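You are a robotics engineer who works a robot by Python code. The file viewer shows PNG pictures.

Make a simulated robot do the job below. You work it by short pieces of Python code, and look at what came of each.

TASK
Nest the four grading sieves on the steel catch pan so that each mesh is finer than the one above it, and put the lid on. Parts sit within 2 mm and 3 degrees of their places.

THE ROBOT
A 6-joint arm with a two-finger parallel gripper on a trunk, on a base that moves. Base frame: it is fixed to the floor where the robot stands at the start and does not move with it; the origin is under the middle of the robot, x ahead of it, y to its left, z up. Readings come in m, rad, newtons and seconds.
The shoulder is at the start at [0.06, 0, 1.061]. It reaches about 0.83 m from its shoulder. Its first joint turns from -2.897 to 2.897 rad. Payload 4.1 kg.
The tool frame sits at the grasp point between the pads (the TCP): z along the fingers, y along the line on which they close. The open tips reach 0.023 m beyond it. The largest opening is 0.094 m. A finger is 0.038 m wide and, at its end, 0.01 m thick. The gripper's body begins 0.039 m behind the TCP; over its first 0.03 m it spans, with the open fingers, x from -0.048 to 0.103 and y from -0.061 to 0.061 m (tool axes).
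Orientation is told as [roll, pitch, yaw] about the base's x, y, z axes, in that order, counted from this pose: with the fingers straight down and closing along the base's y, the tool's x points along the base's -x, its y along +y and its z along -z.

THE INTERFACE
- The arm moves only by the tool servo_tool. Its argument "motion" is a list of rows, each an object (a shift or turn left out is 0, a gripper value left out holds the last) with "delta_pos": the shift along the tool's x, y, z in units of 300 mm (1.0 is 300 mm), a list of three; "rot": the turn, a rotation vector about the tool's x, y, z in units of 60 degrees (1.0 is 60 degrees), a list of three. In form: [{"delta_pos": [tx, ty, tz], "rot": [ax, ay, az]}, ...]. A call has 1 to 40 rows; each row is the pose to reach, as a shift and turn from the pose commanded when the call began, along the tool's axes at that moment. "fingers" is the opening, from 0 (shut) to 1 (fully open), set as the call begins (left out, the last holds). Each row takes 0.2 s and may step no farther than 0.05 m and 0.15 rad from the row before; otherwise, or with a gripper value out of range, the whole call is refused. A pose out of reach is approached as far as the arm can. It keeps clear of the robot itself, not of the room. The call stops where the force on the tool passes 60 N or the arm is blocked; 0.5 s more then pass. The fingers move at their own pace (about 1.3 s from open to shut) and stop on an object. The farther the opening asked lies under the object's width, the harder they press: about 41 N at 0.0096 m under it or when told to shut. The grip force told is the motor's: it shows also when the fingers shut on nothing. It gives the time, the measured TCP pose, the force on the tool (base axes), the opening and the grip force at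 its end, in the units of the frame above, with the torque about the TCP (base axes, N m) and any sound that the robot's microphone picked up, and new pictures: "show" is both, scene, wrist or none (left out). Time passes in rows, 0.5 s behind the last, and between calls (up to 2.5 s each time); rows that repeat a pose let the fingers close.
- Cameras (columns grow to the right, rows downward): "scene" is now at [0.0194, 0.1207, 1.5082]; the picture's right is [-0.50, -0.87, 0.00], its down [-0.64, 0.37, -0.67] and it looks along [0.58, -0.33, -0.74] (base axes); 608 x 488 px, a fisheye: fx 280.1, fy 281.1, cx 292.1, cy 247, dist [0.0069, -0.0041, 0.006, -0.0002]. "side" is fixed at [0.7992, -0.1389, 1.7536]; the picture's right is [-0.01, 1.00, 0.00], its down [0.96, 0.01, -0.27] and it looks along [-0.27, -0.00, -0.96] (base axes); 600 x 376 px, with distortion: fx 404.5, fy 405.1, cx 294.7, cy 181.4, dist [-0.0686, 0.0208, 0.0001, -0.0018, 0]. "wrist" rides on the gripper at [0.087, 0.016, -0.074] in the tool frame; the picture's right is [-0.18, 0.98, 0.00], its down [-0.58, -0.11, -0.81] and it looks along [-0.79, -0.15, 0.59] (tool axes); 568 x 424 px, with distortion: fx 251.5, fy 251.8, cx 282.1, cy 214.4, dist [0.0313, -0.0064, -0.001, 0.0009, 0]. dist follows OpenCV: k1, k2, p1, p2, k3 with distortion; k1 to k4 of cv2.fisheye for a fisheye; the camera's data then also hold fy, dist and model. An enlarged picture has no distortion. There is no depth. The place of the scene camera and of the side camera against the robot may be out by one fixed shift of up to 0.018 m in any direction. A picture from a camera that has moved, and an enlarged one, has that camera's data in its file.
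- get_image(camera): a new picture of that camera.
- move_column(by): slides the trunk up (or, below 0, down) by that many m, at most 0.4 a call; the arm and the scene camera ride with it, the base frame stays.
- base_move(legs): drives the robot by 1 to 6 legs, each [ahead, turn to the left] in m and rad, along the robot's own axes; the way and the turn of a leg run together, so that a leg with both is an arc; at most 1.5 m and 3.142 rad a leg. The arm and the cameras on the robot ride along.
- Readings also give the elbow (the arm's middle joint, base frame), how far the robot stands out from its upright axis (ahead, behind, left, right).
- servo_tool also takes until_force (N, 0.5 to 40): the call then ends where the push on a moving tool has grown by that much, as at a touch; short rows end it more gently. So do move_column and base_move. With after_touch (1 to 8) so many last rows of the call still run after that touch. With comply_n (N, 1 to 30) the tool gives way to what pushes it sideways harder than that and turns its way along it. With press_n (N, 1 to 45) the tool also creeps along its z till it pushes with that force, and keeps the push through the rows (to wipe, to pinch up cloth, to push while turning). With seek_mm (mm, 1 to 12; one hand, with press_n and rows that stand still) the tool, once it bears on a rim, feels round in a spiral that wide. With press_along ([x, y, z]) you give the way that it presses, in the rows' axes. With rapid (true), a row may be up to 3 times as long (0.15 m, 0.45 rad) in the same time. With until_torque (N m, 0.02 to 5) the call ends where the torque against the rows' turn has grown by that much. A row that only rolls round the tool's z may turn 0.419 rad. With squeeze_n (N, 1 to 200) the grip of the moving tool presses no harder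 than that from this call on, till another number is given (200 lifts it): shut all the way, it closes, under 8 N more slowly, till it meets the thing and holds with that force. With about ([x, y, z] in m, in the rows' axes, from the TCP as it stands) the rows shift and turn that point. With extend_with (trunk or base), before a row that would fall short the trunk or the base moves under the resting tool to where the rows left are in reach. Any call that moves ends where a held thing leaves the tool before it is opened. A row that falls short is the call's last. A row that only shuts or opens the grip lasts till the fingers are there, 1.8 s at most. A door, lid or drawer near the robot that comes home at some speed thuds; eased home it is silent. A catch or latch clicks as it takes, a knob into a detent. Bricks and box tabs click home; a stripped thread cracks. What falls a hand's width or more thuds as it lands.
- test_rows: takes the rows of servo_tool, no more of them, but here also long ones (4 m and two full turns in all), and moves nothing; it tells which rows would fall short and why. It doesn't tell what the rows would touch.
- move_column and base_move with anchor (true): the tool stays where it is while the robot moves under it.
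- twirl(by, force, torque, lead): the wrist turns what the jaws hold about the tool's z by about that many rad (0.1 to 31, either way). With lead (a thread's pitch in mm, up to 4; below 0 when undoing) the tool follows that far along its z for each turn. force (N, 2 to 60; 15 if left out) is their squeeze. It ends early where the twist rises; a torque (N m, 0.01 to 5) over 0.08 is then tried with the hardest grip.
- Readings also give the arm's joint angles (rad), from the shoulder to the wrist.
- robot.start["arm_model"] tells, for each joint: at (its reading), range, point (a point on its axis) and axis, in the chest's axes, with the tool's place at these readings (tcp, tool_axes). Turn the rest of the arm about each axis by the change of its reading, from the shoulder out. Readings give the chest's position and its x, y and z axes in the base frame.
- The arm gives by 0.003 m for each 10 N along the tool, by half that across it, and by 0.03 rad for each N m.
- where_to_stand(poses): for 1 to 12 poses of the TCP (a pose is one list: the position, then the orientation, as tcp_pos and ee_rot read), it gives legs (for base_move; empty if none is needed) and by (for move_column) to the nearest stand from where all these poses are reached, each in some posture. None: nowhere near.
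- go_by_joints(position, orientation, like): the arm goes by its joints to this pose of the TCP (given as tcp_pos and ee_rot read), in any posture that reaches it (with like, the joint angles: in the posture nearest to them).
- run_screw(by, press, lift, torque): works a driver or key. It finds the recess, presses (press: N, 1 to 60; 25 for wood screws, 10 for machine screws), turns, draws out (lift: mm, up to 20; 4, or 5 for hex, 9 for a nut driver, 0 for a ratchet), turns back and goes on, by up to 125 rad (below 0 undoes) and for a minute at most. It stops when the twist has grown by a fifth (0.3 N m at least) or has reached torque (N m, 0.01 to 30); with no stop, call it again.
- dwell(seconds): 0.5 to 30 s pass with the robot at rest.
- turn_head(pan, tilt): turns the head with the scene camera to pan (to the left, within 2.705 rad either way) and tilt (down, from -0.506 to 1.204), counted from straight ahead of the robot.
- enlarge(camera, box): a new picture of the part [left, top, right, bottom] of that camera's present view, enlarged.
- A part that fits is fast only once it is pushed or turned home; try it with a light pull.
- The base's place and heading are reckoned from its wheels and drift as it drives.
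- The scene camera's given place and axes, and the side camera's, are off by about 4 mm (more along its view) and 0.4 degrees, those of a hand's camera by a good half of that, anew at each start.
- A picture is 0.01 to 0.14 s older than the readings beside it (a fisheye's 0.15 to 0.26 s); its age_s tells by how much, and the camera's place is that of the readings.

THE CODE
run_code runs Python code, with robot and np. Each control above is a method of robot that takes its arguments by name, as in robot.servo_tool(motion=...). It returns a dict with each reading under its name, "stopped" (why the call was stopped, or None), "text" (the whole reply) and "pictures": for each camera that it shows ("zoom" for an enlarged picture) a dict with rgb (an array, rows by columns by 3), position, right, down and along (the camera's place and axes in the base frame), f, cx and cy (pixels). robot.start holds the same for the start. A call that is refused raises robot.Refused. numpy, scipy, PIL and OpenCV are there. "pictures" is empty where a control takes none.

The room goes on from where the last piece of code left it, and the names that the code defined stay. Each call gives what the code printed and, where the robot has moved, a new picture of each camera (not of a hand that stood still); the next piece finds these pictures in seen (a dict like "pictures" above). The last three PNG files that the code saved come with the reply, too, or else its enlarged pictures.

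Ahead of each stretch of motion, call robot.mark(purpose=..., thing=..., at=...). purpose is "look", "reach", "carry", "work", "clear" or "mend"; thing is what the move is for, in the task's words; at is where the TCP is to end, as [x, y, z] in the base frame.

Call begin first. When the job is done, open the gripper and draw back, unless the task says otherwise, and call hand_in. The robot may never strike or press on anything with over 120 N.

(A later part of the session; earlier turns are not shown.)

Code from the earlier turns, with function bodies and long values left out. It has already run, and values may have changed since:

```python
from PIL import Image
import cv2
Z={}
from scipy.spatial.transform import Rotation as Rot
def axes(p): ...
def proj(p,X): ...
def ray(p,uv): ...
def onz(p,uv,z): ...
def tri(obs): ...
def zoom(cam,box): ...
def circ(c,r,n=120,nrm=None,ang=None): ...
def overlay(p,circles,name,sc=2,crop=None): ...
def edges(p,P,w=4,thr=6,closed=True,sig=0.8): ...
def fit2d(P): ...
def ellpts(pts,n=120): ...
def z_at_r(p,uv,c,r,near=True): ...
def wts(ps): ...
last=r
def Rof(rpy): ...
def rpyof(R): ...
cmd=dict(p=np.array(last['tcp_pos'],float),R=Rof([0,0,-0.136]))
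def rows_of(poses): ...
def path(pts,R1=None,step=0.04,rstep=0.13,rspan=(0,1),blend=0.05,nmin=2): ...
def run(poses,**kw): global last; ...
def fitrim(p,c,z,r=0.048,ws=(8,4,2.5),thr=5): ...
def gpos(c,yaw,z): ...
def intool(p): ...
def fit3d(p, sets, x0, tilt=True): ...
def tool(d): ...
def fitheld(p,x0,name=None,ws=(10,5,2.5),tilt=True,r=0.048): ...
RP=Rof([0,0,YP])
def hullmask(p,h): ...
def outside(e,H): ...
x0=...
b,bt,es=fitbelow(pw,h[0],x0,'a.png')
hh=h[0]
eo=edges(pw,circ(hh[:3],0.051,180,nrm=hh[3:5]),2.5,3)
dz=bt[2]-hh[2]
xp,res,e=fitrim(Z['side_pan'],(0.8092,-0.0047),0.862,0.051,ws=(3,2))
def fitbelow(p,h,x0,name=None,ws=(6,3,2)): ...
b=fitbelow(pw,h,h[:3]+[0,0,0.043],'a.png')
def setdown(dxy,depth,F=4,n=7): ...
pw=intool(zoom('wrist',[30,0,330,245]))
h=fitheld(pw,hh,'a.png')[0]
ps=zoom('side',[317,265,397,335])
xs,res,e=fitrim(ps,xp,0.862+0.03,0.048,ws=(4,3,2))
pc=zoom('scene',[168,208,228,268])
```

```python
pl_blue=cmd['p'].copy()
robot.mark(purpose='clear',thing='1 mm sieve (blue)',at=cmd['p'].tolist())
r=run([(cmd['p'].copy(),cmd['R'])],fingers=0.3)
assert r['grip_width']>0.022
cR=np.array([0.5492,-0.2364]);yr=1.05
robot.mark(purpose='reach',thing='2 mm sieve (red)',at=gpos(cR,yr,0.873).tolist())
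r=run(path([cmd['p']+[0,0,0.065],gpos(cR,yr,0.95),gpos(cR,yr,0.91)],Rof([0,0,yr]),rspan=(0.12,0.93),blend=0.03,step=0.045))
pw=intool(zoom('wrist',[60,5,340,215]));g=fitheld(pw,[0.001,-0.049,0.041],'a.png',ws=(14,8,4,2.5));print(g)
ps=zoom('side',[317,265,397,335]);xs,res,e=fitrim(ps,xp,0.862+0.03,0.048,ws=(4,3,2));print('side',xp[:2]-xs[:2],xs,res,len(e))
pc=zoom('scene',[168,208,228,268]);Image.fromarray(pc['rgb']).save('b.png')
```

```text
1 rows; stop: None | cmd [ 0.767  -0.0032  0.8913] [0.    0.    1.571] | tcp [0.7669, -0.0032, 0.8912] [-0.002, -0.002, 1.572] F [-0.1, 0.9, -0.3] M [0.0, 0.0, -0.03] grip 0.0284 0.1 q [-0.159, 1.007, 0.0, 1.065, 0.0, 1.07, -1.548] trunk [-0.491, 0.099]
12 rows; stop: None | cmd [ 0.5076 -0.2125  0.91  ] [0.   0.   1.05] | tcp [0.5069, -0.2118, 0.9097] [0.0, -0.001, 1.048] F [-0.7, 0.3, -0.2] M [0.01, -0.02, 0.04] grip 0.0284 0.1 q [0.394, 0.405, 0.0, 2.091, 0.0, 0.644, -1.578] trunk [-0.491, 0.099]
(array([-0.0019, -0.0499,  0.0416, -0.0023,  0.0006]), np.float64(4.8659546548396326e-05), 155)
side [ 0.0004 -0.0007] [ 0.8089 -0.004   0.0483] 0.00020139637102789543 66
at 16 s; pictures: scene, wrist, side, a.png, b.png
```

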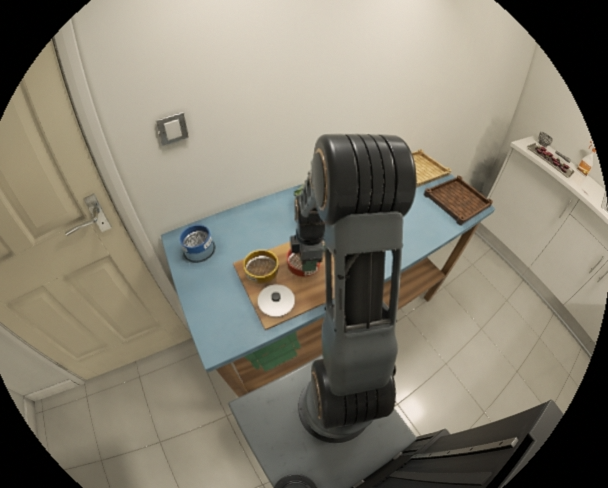

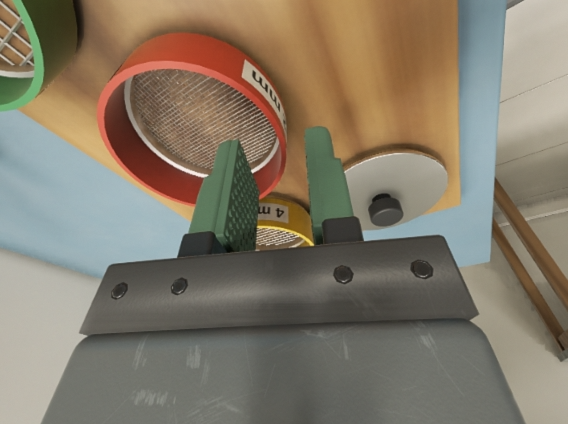

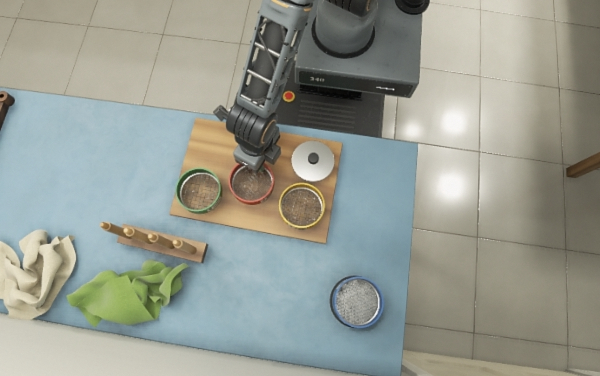

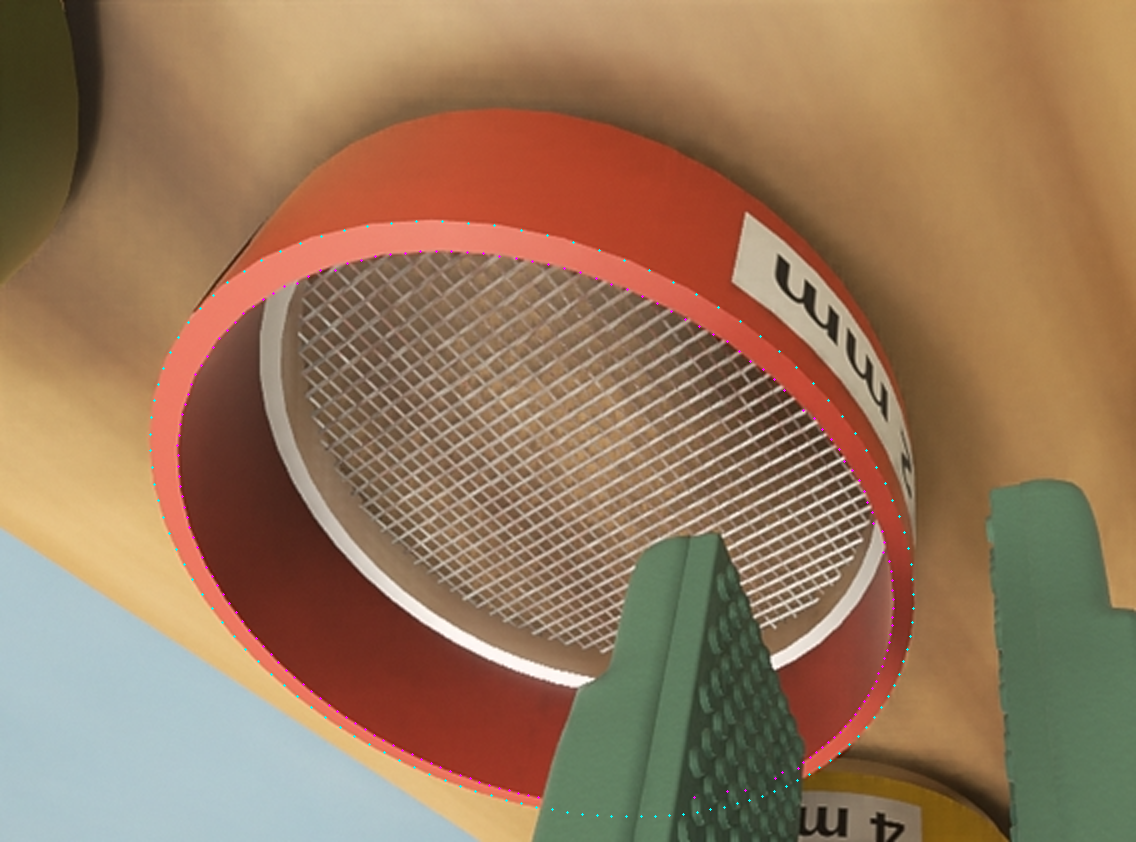

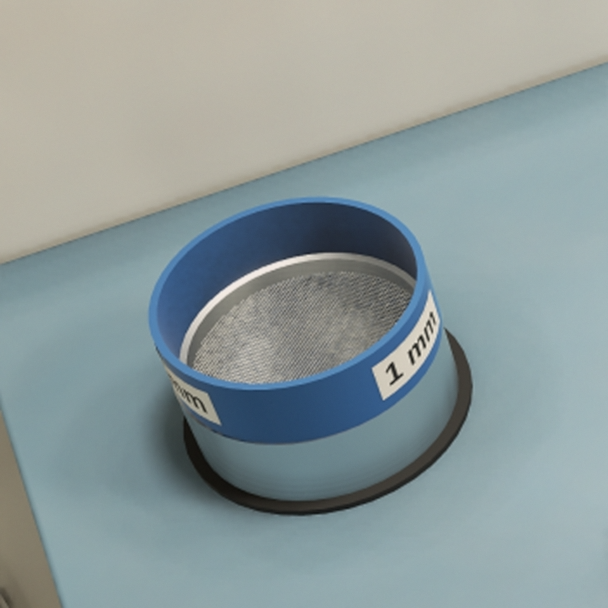

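```python
Z['w_lid']=zoom('wrist',[330,140,460,237])
HELD=np.array([0.0009,-0.0493,0.0045])
r=run(path([tool(g[0][:3]-HELD)],step=0.02))
r=run([(cmd['p'].copy(),cmd['R'])],fingers=0.0)
pw=intool(zoom('wrist',[30,0,330,245]));h=fitheld(pw,HELD)[0];print(h)
assert 0.004<r['grip_width']<0.008 and np.abs(h[:3]-HELD).max()<0.003
tgt=np.array([0.767,-0.002,0.9213])
robot.mark(purpose='carry',thing='2 mm sieve (red) onto the 1 mm sieve',at=tgt.tolist())
r=run(path([cmd['p']+[0,0,0.085],tgt+[0,0,0.052],tgt+[0,0,0.019]],RP,rspan=(0.12,0.9),blend=0.035,step=0.045))
pw=intool(zoom('wrist',[30,0,330,245]));h=fitheld(pw,h)[0];print(h)
b=fitbelow(pw,h,h[:3]+[0,0,0.049],'a.png',ws=(8,6,3,2));print('move',cmd['R']@(b[:3]-h[:3]))
Image.fromarray(Z['w_lid']['rgb']).save('b.png')
```

```text
2 rows; stop: None | cmd [ 0.5095 -0.2104  0.8729] [0.   0.   1.05] | tcp [0.509, -0.2098, 0.8721] [0.0, 0.001, 1.048] F [0.1, 0.2, -0.3] M [0.0, -0.01, -0.03] grip 0.0284 0.0 q [0.384, 0.503, 0.0, 2.089, -0.002, 0.546, -1.566] trunk [-0.491, 0.099]
1 rows; stop: None | cmd [ 0.5095 -0.2104  0.8729] [0.   0.   1.05] | tcp [0.5089, -0.2096, 0.8719] [0.0, 0.001, 1.048] F [1.0, -0.5, -0.5] M [-0.02, 0.03, 0.03] grip 0.006 32.7 q [0.384, 0.503, 0.0, 2.091, -0.002, 0.546, -1.566] trunk [-0.491, 0.099]
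[ 0.0008 -0.0499  0.0035  0.0006 -0.0003]
12 rows; stop: None | cmd [ 0.767  -0.002   0.9403] [0.    0.    1.571] | tcp [0.7675, -0.001, 0.94] [0.002, 0.003, 1.573] F [-0.5, -0.6, -0.6] M [-0.03, 0.01, 0.01] grip 0.006 31.9 q [-0.161, 0.939, 0.0, 1.037, -0.002, 1.168, -1.548] trunk [-0.491, 0.099]
[ 0.0007 -0.05    0.0035  0.0012 -0.0005]
below level [ 0.0015 -0.0488  0.0534] 5.660682376636139e-05 [94, 101]
   0.048 (array([ 0.0015, -0.0488,  0.0534]), np.float64(3.893107501557608e-05))
   0.051 (array([ 0.0015, -0.0488,  0.0535]), np.float64(4.273186733565887e-05))
move [-0.0012 -0.0008 -0.0498]
at 21 s; pictures: scene, wrist, side, a.png, b.png
```

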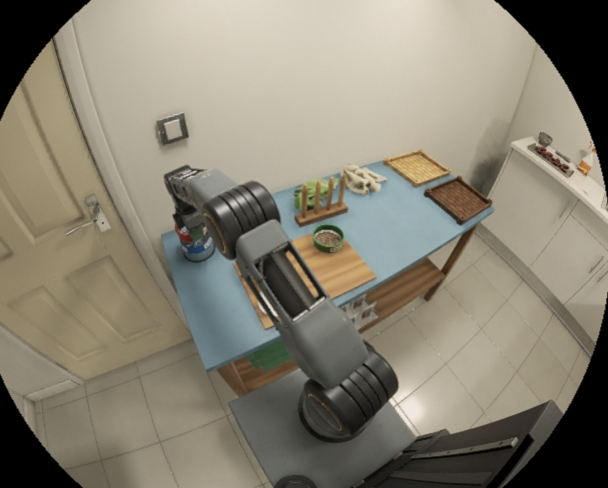

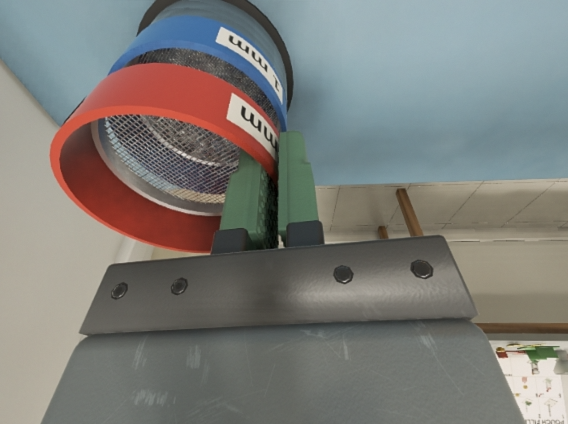

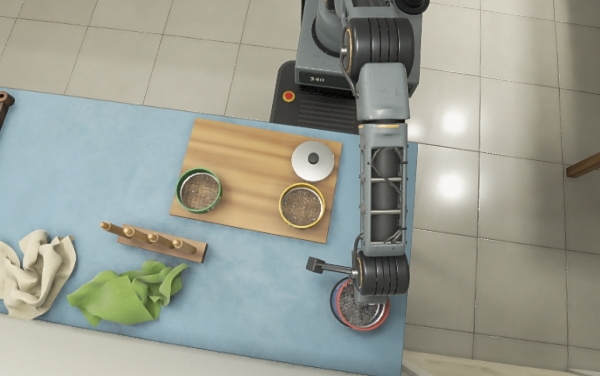

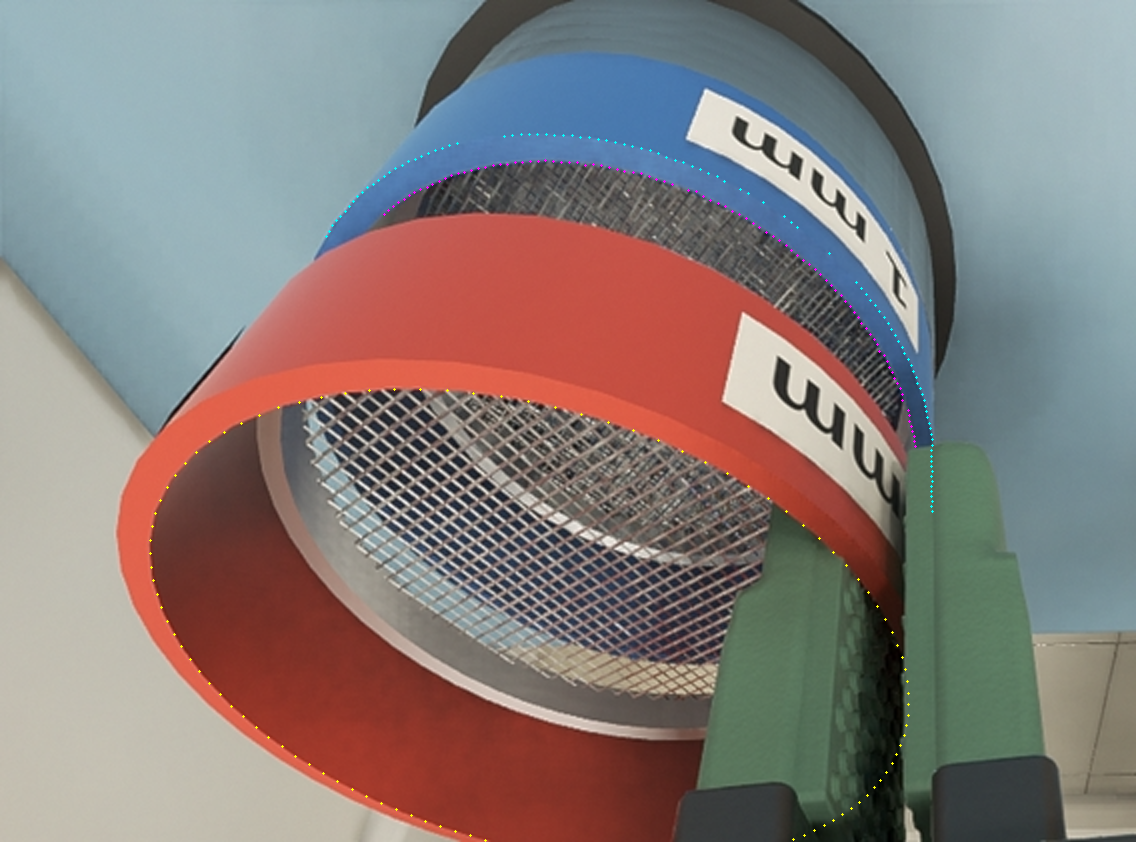

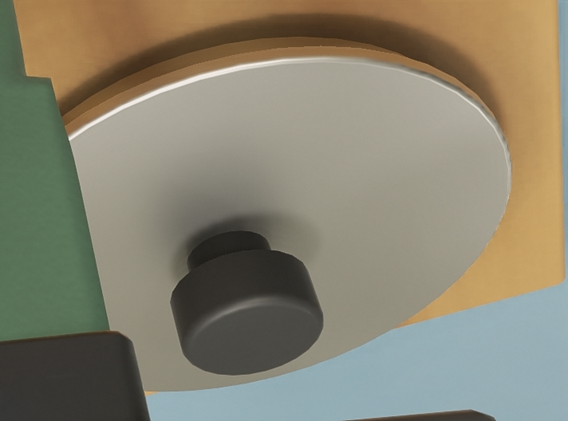

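```python
def setdown(dxy,depth,F=4,n=8):
    p0=cmd['p'].copy();z0=last['tcp_pos'][2]
    r=run([(p0+[dxy[0]*min(1,(i+1)/2),dxy[1]*min(1,(i+1)/2),-depth*(i+1)/n],cmd['R']) for i in range(n)],until_force=F)
    print('sank',z0-r['tcp_pos'][2]);return r
r=setdown((-0.001,-0.0006),0.0198+0.002)
pw=intool(zoom('wrist',[30,0,330,245]));h=fitheld(pw,h,'a.png')[0];print(h)
pc=zoom('scene',[165,205,228,268]);Image.fromarray(pc['rgb']).save('b.png')
```

```text
8 rows; stop: stopped in row 8: the force on the tool changed by as much as was asked; the commanded pose now lies on the row's line, as far along as the tool got | cmd [ 0.7668 -0.0015  0.9199] [0.    0.    1.571] | tcp [0.7668, -0.0015, 0.9199] [0.0, 0.003, 1.573] F [-0.1, 0.3, 0.4] M [0.04, 0.02, -0.02] grip 0.006 32.5 q [-0.161, 0.962, 0.0, 1.056, -0.002, 1.124, -1.546] trunk [-0.491, 0.099]
sank 0.020099999999999896
[ 0.0008 -0.0499  0.0033  0.0004 -0.0013]
at 24 s; pictures: scene, wrist, side, a.png, b.png
```

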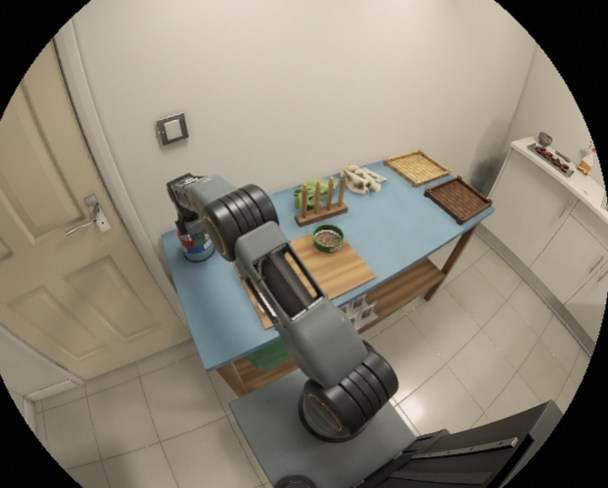

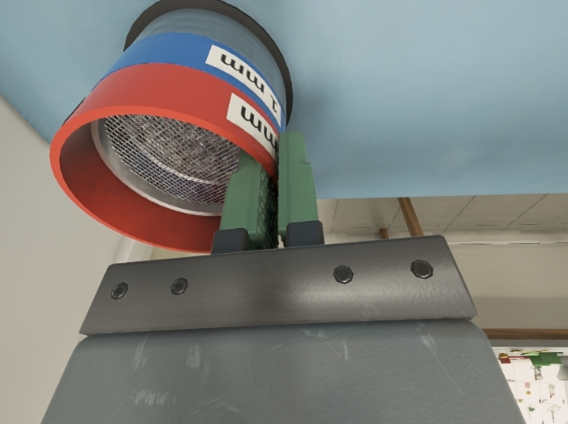

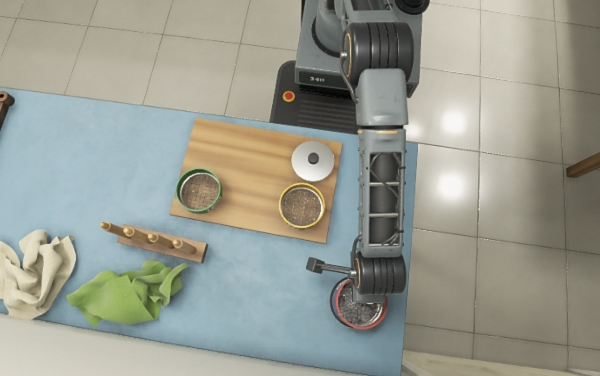

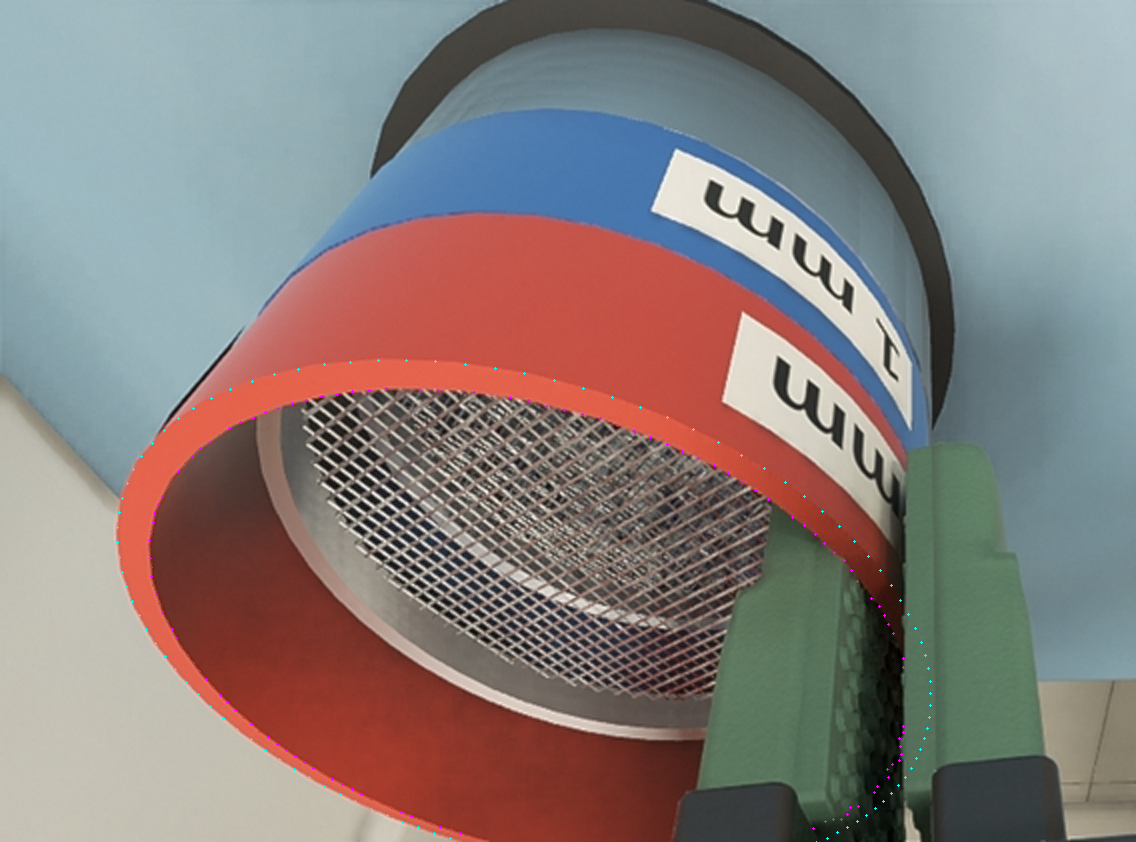

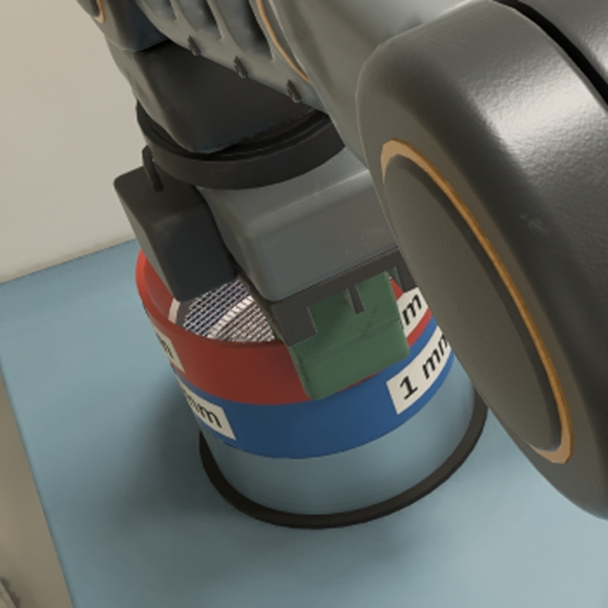

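```python
robot.mark(purpose='clear',thing='2 mm sieve (red)',at=cmd['p'].tolist())
r=run([(cmd['p'].copy(),cmd['R'])],fingers=0.3)
assert r['grip_width']>0.022
cY=np.array([0.609,-0.1205]);yy=1.8
robot.mark(purpose='reach',thing='4 mm sieve (yellow)',at=gpos(cY,yy,0.873).tolist())
r=run(path([cmd['p']+[0,0,0.055],gpos(cY,yy,0.95),gpos(cY,yy,0.91)],Rof([0,0,yy]),rspan=(0.15,0.93),blend=0.025,step=0.045))
pw=intool(zoom('wrist',[60,5,340,215]));g=fitheld(pw,[0.001,-0.049,0.041],'a.png',ws=(14,8,4,2.5));print(g)
Z['w_lid2']=zoom('wrist',[300,90,500,240]);Image.fromarray(Z['w_lid2']['rgb']).save('b.png')
```

```text
1 rows; stop: None | cmd [ 0.7668 -0.0015  0.9199] [0.    0.    1.571] | tcp [0.7668, -0.0014, 0.9197] [0.0, 0.003, 1.573] F [0.3, -0.8, 0.3] M [-0.01, 0.0, 0.01] grip 0.0277 0.1 q [-0.161, 0.962, 0.0, 1.058, -0.002, 1.124, -1.546] trunk [-0.491, 0.099]
10 rows; stop: None | cmd [ 0.5623 -0.1314  0.91  ] [0.  0.  1.8] | tcp [0.5596, -0.1326, 0.9109] [0.0, -0.005, 1.799] F [-0.5, -0.1, -1.2] M [0.0, 0.02, 0.02] grip 0.0277 0.1 q [0.157, 0.445, 0.0, 2.021, 0.007, 0.681, -2.098] trunk [-0.491, 0.099]
(array([-0.0004, -0.0502,  0.0423,  0.0006,  0.0064]), np.float64(2.9513588518194356e-05), 153)
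at 27 s; pictures: scene, wrist, side, a.png, b.png
```

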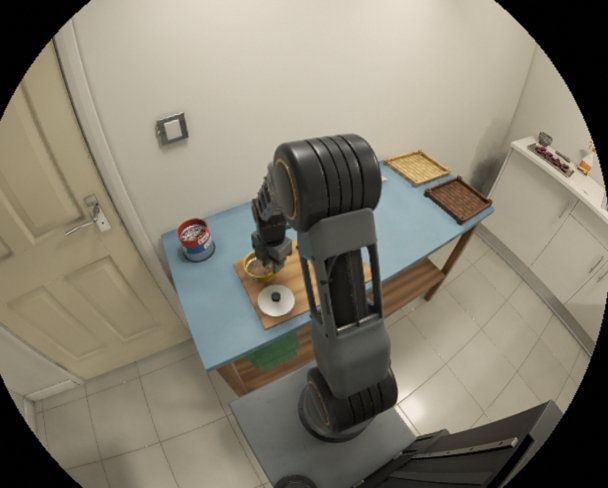

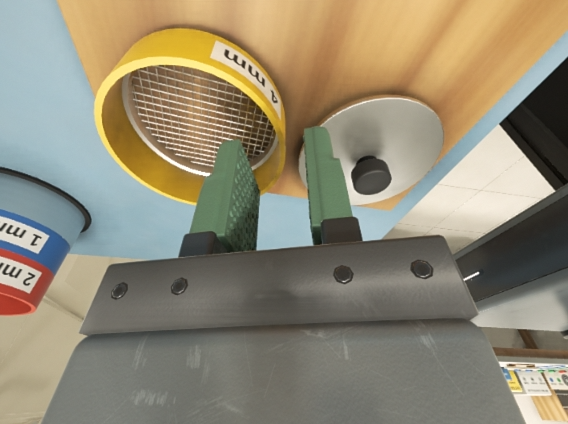

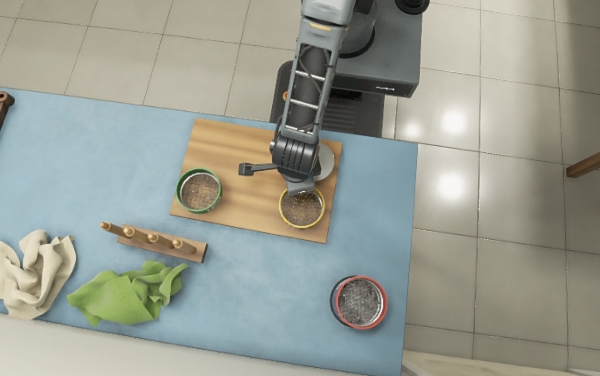

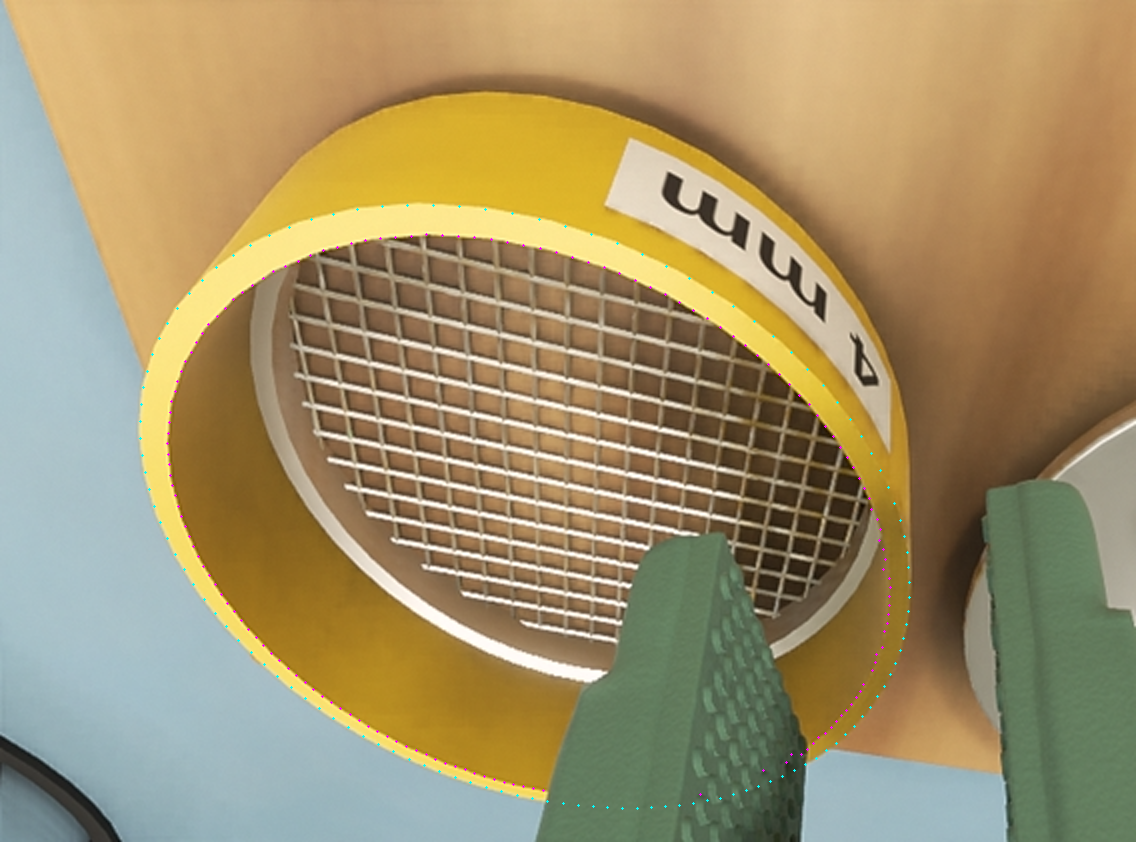

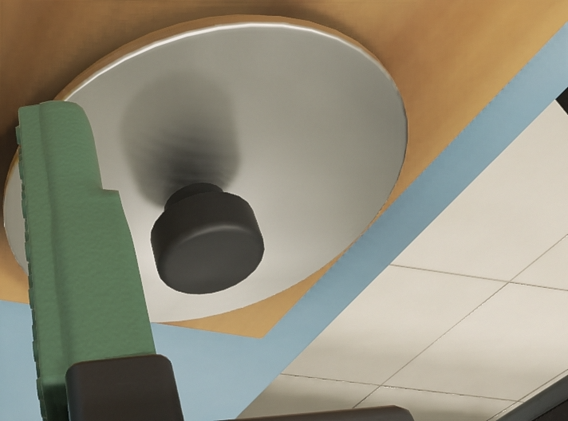

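```python
r=run(path([tool(g[0][:3]-HELD)],step=0.02))
r=run([(cmd['p'].copy(),cmd['R'])],fingers=0.0)
cmd['p']+=0.6*(np.array(r['tcp_pos'])-cmd['p'])
pw=intool(zoom('wrist',[30,0,330,245]));h=fitheld(pw,HELD)[0];print(h)
assert 0.004<r['grip_width']<0.008 and np.abs(h[:3]-HELD).max()<0.003
AX=np.array([0.8163,-0.0028])
tgt=np.r_[AX,0.9465]-RP@h[:3]
robot.mark(purpose='carry',thing='4 mm sieve (yellow) onto the 2 mm sieve',at=tgt.tolist())
r=run(path([cmd['p']+[0,0,0.11],tgt+[0,0,0.052],tgt+[0,0,0.019]],RP,rspan=(0.12,0.88),blend=0.04,step=0.045))
pw=intool(zoom('wrist',[30,0,330,245]));h=fitheld(pw,h)[0];print(h)
b=fitbelow(pw,h,h[:3]+[0,0,0.049],'a.png',ws=(8,6,3,2));mv=cmd['R']@(b[:3]-h[:3]);print('move',mv)
```

```text
2 rows; stop: None | cmd [ 0.5629 -0.13    0.8722] [0.  0.  1.8] | tcp [0.5629, -0.1308, 0.8722] [0.0, -0.005, 1.799] F [-0.2, -0.5, -0.7] M [0.01, 0.02, 0.0] grip 0.0277 0.1 q [0.152, 0.539, 0.0, 2.016, 0.007, 0.59, -2.094] trunk [-0.491, 0.099]
1 rows; stop: None | cmd [ 0.5629 -0.13    0.8722] [0.  0.  1.8] | tcp [0.5626, -0.1312, 0.8721] [0.0, -0.003, 1.799] F [0.1, 0.4, -0.2] M [-0.01, 0.0, 0.02] grip 0.0062 36.1 q [0.152, 0.539, 0.0, 2.018, 0.007, 0.586, -2.094] trunk [-0.491, 0.099]
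[ 0.0009 -0.0498  0.0045  0.0009  0.0039]
11 rows; stop: None | cmd [ 0.7665 -0.0019  0.97  ] [0.    0.    1.571] | tcp [0.7665, -0.0001, 0.9696] [0.004, -0.003, 1.573] F [0.7, -1.0, -1.1] M [0.01, 0.02, 0.02] grip 0.0061 35.2 q [-0.161, 0.901, 0.0, 1.016, 0.003, 1.229, -1.55] trunk [-0.491, 0.099]
[ 0.0007 -0.05    0.0047 -0.0005  0.0033]
below level [ 0.0011 -0.0502  0.0526] 5.8005950953433916e-05 [84, 93]
   0.048 (array([ 0.0009, -0.0502,  0.0528]), np.float64(5.273572837496618e-05))
   0.051 (array([ 0.001 , -0.0502,  0.0528]), np.float64(4.3950639153918225e-05))
move [ 0.0002 -0.0004 -0.0479]
at 31 s; pictures: scene, wrist, side, a.png
```

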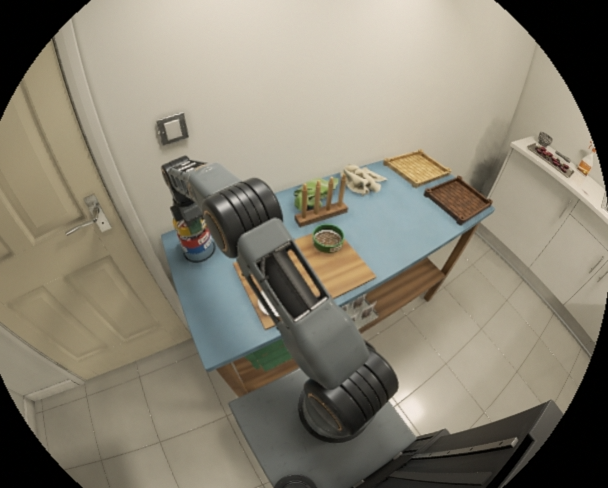

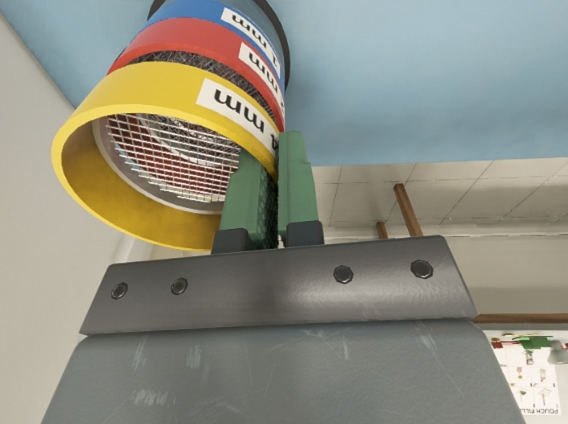

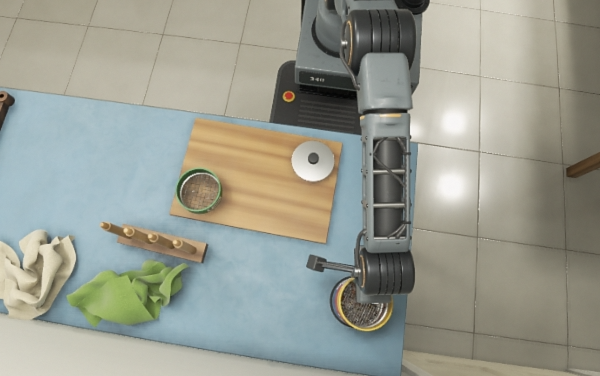

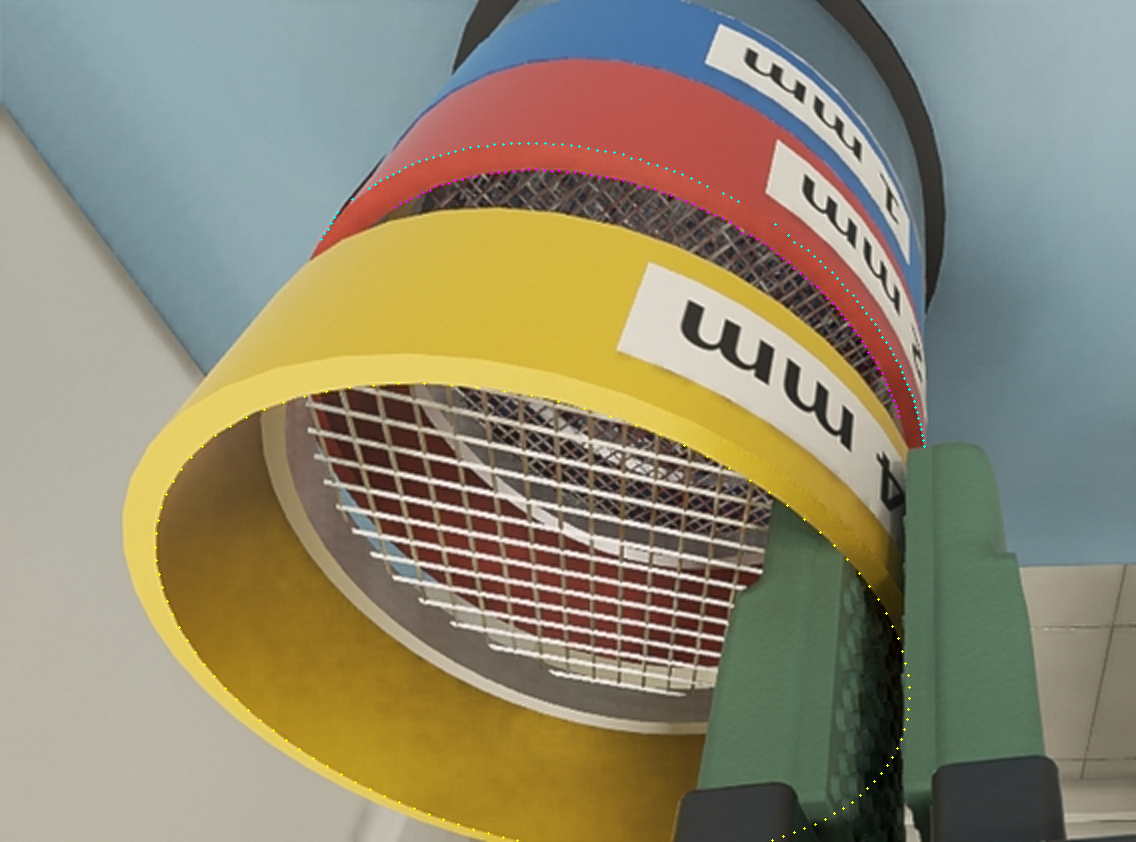

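```python
r=setdown((-0.0001,-0.0006),0.018+0.002)
pw=intool(zoom('wrist',[30,0,330,245]));h=fitheld(pw,h,'a.png')[0];print(h)
pc=zoom('scene',[160,200,228,268]);Image.fromarray(pc['rgb']).save('b.png')
```

```text
8 rows; stop: None | cmd [ 0.7664 -0.0025  0.95  ] [0.    0.    1.571] | tcp [0.7655, -0.0013, 0.9504] [-0.002, -0.004, 1.574] F [1.0, -0.5, 0.8] M [0.04, -0.16, -0.03] grip 0.0061 36.0 q [-0.159, 0.918, 0.0, 1.044, 0.003, 1.178, -1.55] trunk [-0.491, 0.099]
sank 0.019199999999999995
[ 0.0007 -0.0499  0.0046 -0.0007  0.0044]
at 33 s; pictures: scene, wrist, side, a.png, b.png
```

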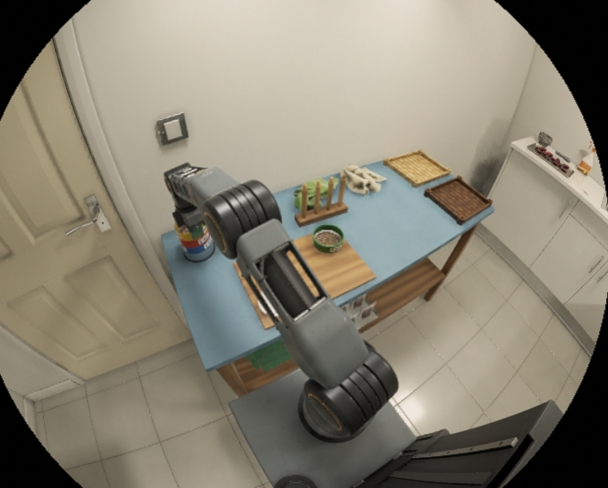

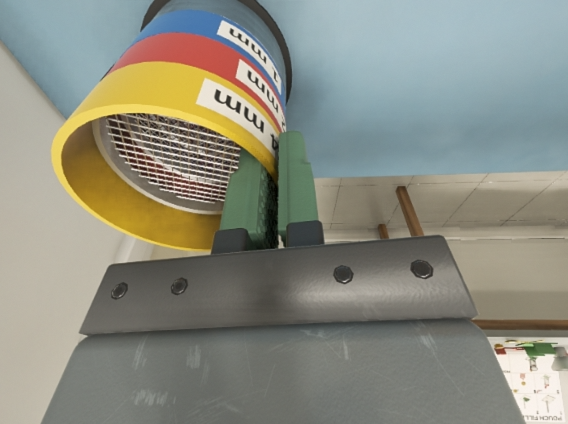

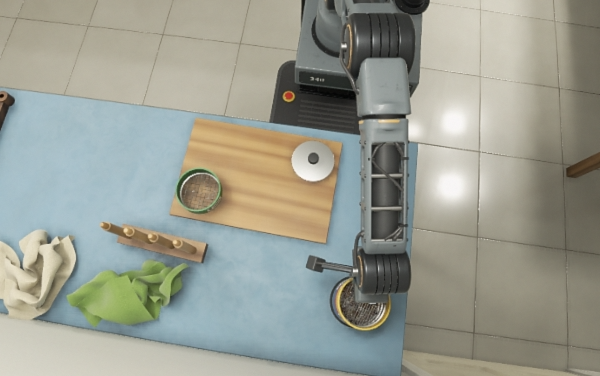

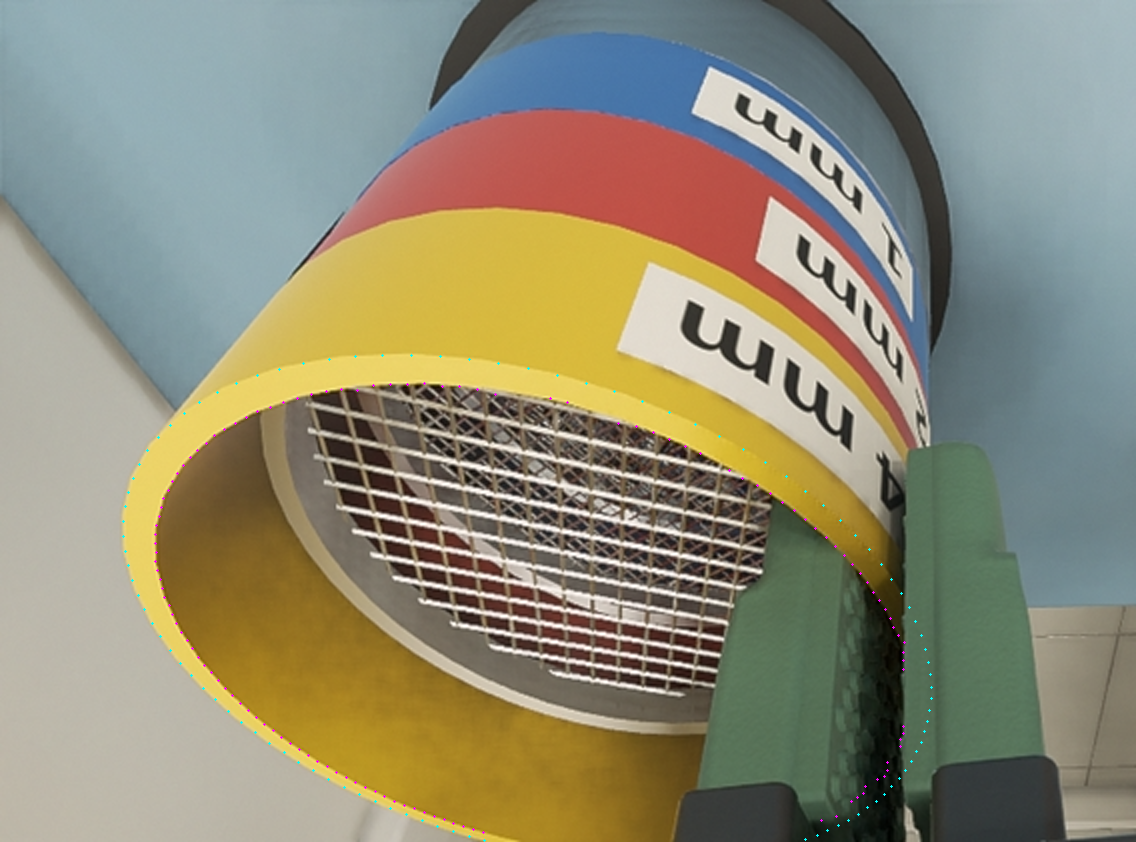

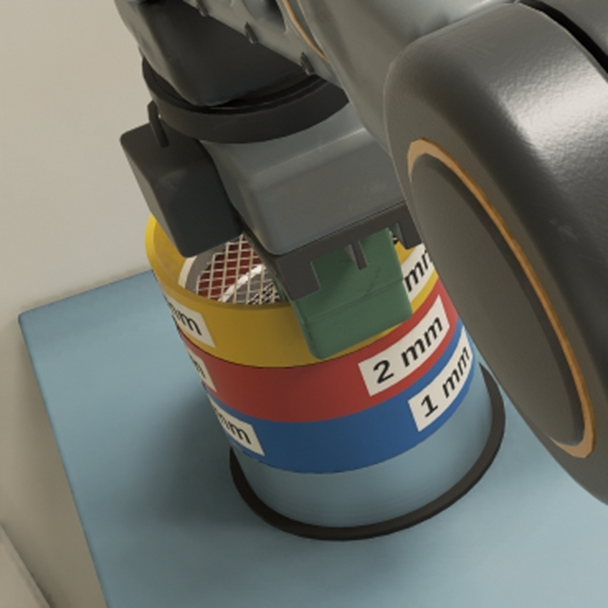

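```python
robot.mark(purpose='clear',thing='4 mm sieve (yellow)',at=cmd['p'].tolist())
r=run([(cmd['p'].copy(),cmd['R'])],fingers=0.3)
assert r['grip_width']>0.022
cG=np.array([0.5735,-0.357]);yg=0.9
robot.mark(purpose='reach',thing='8 mm sieve (green)',at=gpos(cG,yg,0.873).tolist())
r=run(path([cmd['p']+[0,0,0.055],gpos(cG,yg,0.955),gpos(cG,yg,0.91)],Rof([0,0,yg]),rspan=(0.12,0.93),blend=0.025,step=0.045))
pw=intool(zoom('wrist',[60,5,340,215]));g=fitheld(pw,[0.001,-0.049,0.041],'a.png',ws=(14,8,4,2.5));print(g)
ps=zoom('side',[317,262,403,338]);xs,res,e=fitrim(ps,xp,0.862+0.09,0.048,ws=(4,3,2));print('side',xs[:2]-xp[:2],xs,res,len(e))
pc=zoom('scene',[160,200,228,268]);Image.fromarray(pc['rgb']).save('b.png')
```

```text
1 rows; stop: None | cmd [ 0.7664 -0.0025  0.95  ] [0.    0.    1.571] | tcp [0.7663, -0.0012, 0.9496] [-0.002, -0.004, 1.574] F [-0.3, 0.1, 0.1] M [0.01, 0.01, -0.02] grip 0.0276 0.1 q [-0.161, 0.918, 0.0, 1.044, 0.003, 1.176, -1.55] trunk [-0.491, 0.099]
13 rows; stop: None | cmd [ 0.5359 -0.3272  0.91  ] [0.  0.  0.9] | tcp [0.5352, -0.326, 0.9103] [0.001, 0.002, 0.903] F [0.1, 0.0, 0.5] M [0.01, 0.0, 0.0] grip 0.0276 0.1 q [0.569, 0.62, 0.0, 1.717, -0.002, 0.806, -1.606] trunk [-0.491, 0.099]
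(array([ 0.0012, -0.047 ,  0.0419,  0.0004, -0.0003]), np.float64(4.403311138646837e-05), 157)
side [ 0.0003 -0.0008] [ 0.8096 -0.0055  0.0478] 9.719310203059467e-06 120
at 37 s; pictures: scene, wrist, side, a.png, b.png
```

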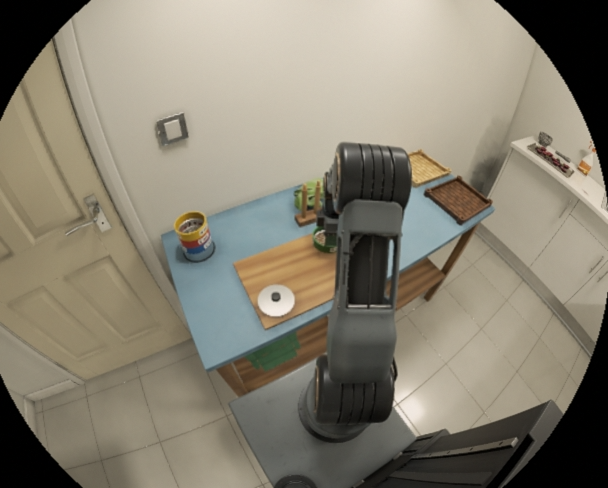

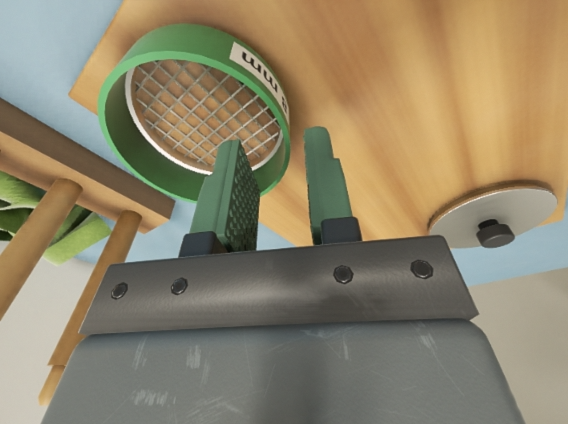

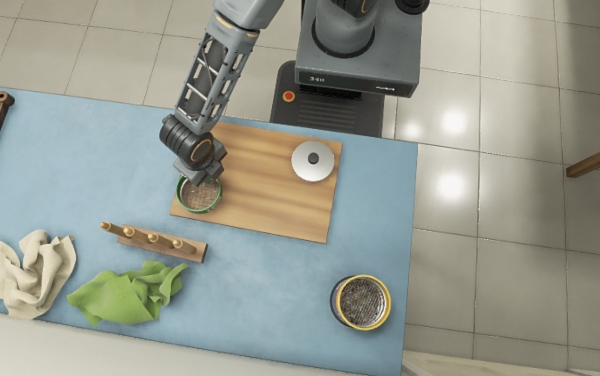

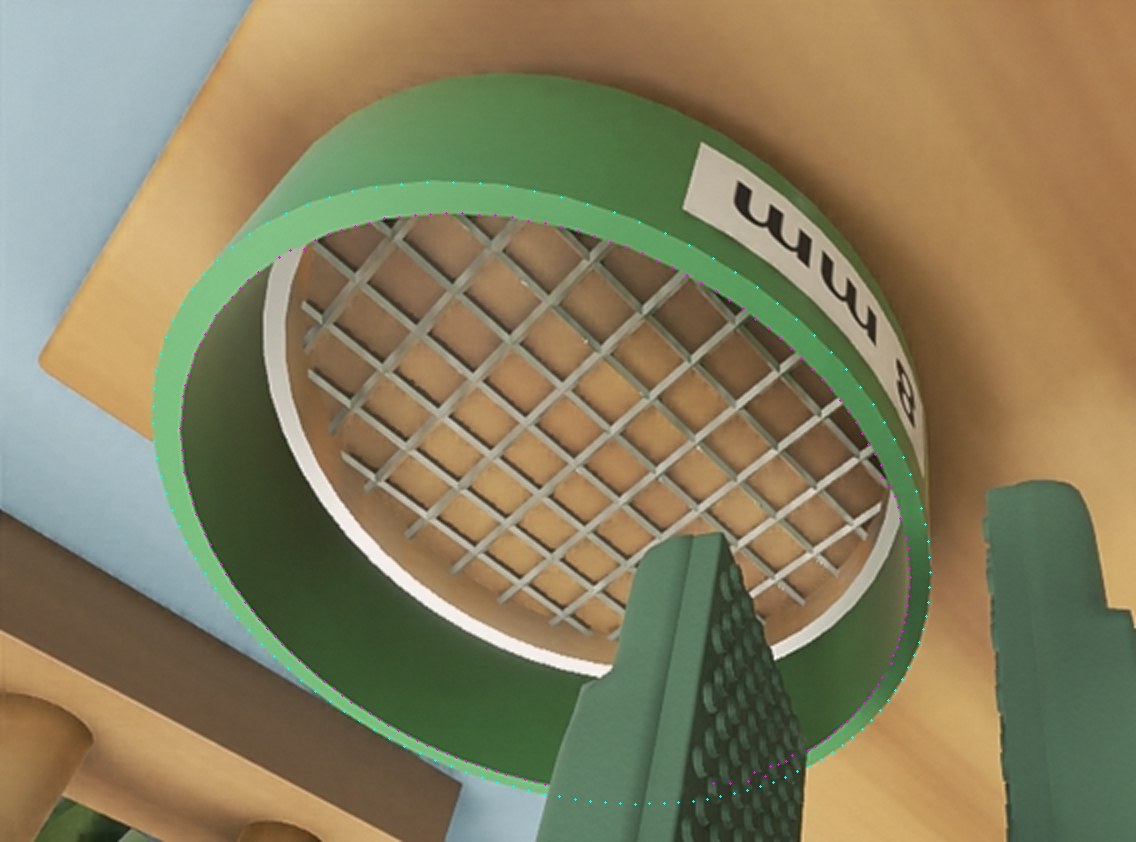

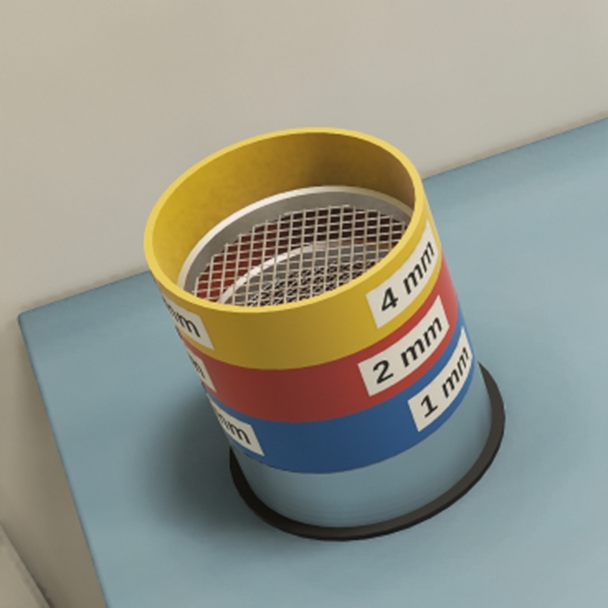

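```python
Z['w_lid3']=zoom('wrist',[420,165,565,265])
r=run(path([tool(g[0][:3]-HELD)],step=0.02))
r=run([(cmd['p'].copy(),cmd['R'])],fingers=0.0)
pw=intool(zoom('wrist',[30,0,330,245]));h=fitheld(pw,HELD)[0];print(h)
assert 0.004<r['grip_width']<0.008 and np.abs(h[:3]-HELD).max()<0.003
tgt=np.r_[AX,0.9765]-RP@h[:3]
robot.mark(purpose='carry',thing='8 mm sieve (green) onto the 4 mm sieve',at=tgt.tolist())
r=run(path([cmd['p']+[-0.003,0.012,0.125],tgt+[0,0,0.052],tgt+[0,0,0.019]],RP,rspan=(0.1,0.85),blend=0.05,step=0.045))
pw=intool(zoom('wrist',[30,0,330,245]));h=fitheld(pw,h)[0];print(h)
b=fitbelow(pw,h,h[:3]+[0,0,0.049],'a.png',ws=(8,6,3,2));mv=cmd['R']@(b[:3]-h[:3]);print('move',mv)
Image.fromarray(Z['w_lid3']['rgb']).save('b.png')
```

```text
2 rows; stop: None | cmd [ 0.5339 -0.326   0.8726] [0.  0.  0.9] | tcp [0.534, -0.325, 0.8726] [0.001, 0.002, 0.903] F [0.1, -0.7, 0.2] M [-0.06, 0.0, -0.02] grip 0.0276 0.1 q [0.567, 0.693, 0.0, 1.728, -0.002, 0.721, -1.606] trunk [-0.491, 0.099]
1 rows; stop: None | cmd [ 0.5339 -0.326   0.8726] [0.  0.  0.9] | tcp [0.534, -0.325, 0.873] [0.001, 0.002, 0.903] F [-0.8, -0.5, 0.9] M [0.04, 0.01, 0.02] grip 0.0059 36.1 q [0.567, 0.693, 0.0, 1.728, -0.002, 0.723, -1.604] trunk [-0.491, 0.099]
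[ 0.0002 -0.0497  0.0037  0.0025 -0.0011]
14 rows; stop: None | cmd [ 0.7666 -0.0026  0.9992] [0.    0.    1.571] | tcp [0.7658, -0.0026, 0.9981] [0.002, 0.003, 1.569] F [-0.4, -0.1, -0.5] M [0.01, 0.07, 0.0] grip 0.0058 35.3 q [-0.159, 0.869, 0.0, 0.986, -0.002, 1.288, -1.546] trunk [-0.491, 0.099]
[ 0.0003 -0.0497  0.0037  0.0022 -0.0007]
below level [-0.0007 -0.0503  0.0518] 5.986203580843341e-05 [75, 76]
   0.048 (array([-0.0009, -0.0505,  0.0524]), np.float64(4.8710511286652325e-05))
   0.051 (array([-0.0007, -0.0503,  0.0518]), np.float64(3.8544599418478126e-05))
move [ 0.0006  0.001  -0.0481]
at 43 s; pictures: scene, wrist, side, a.png, b.png
```

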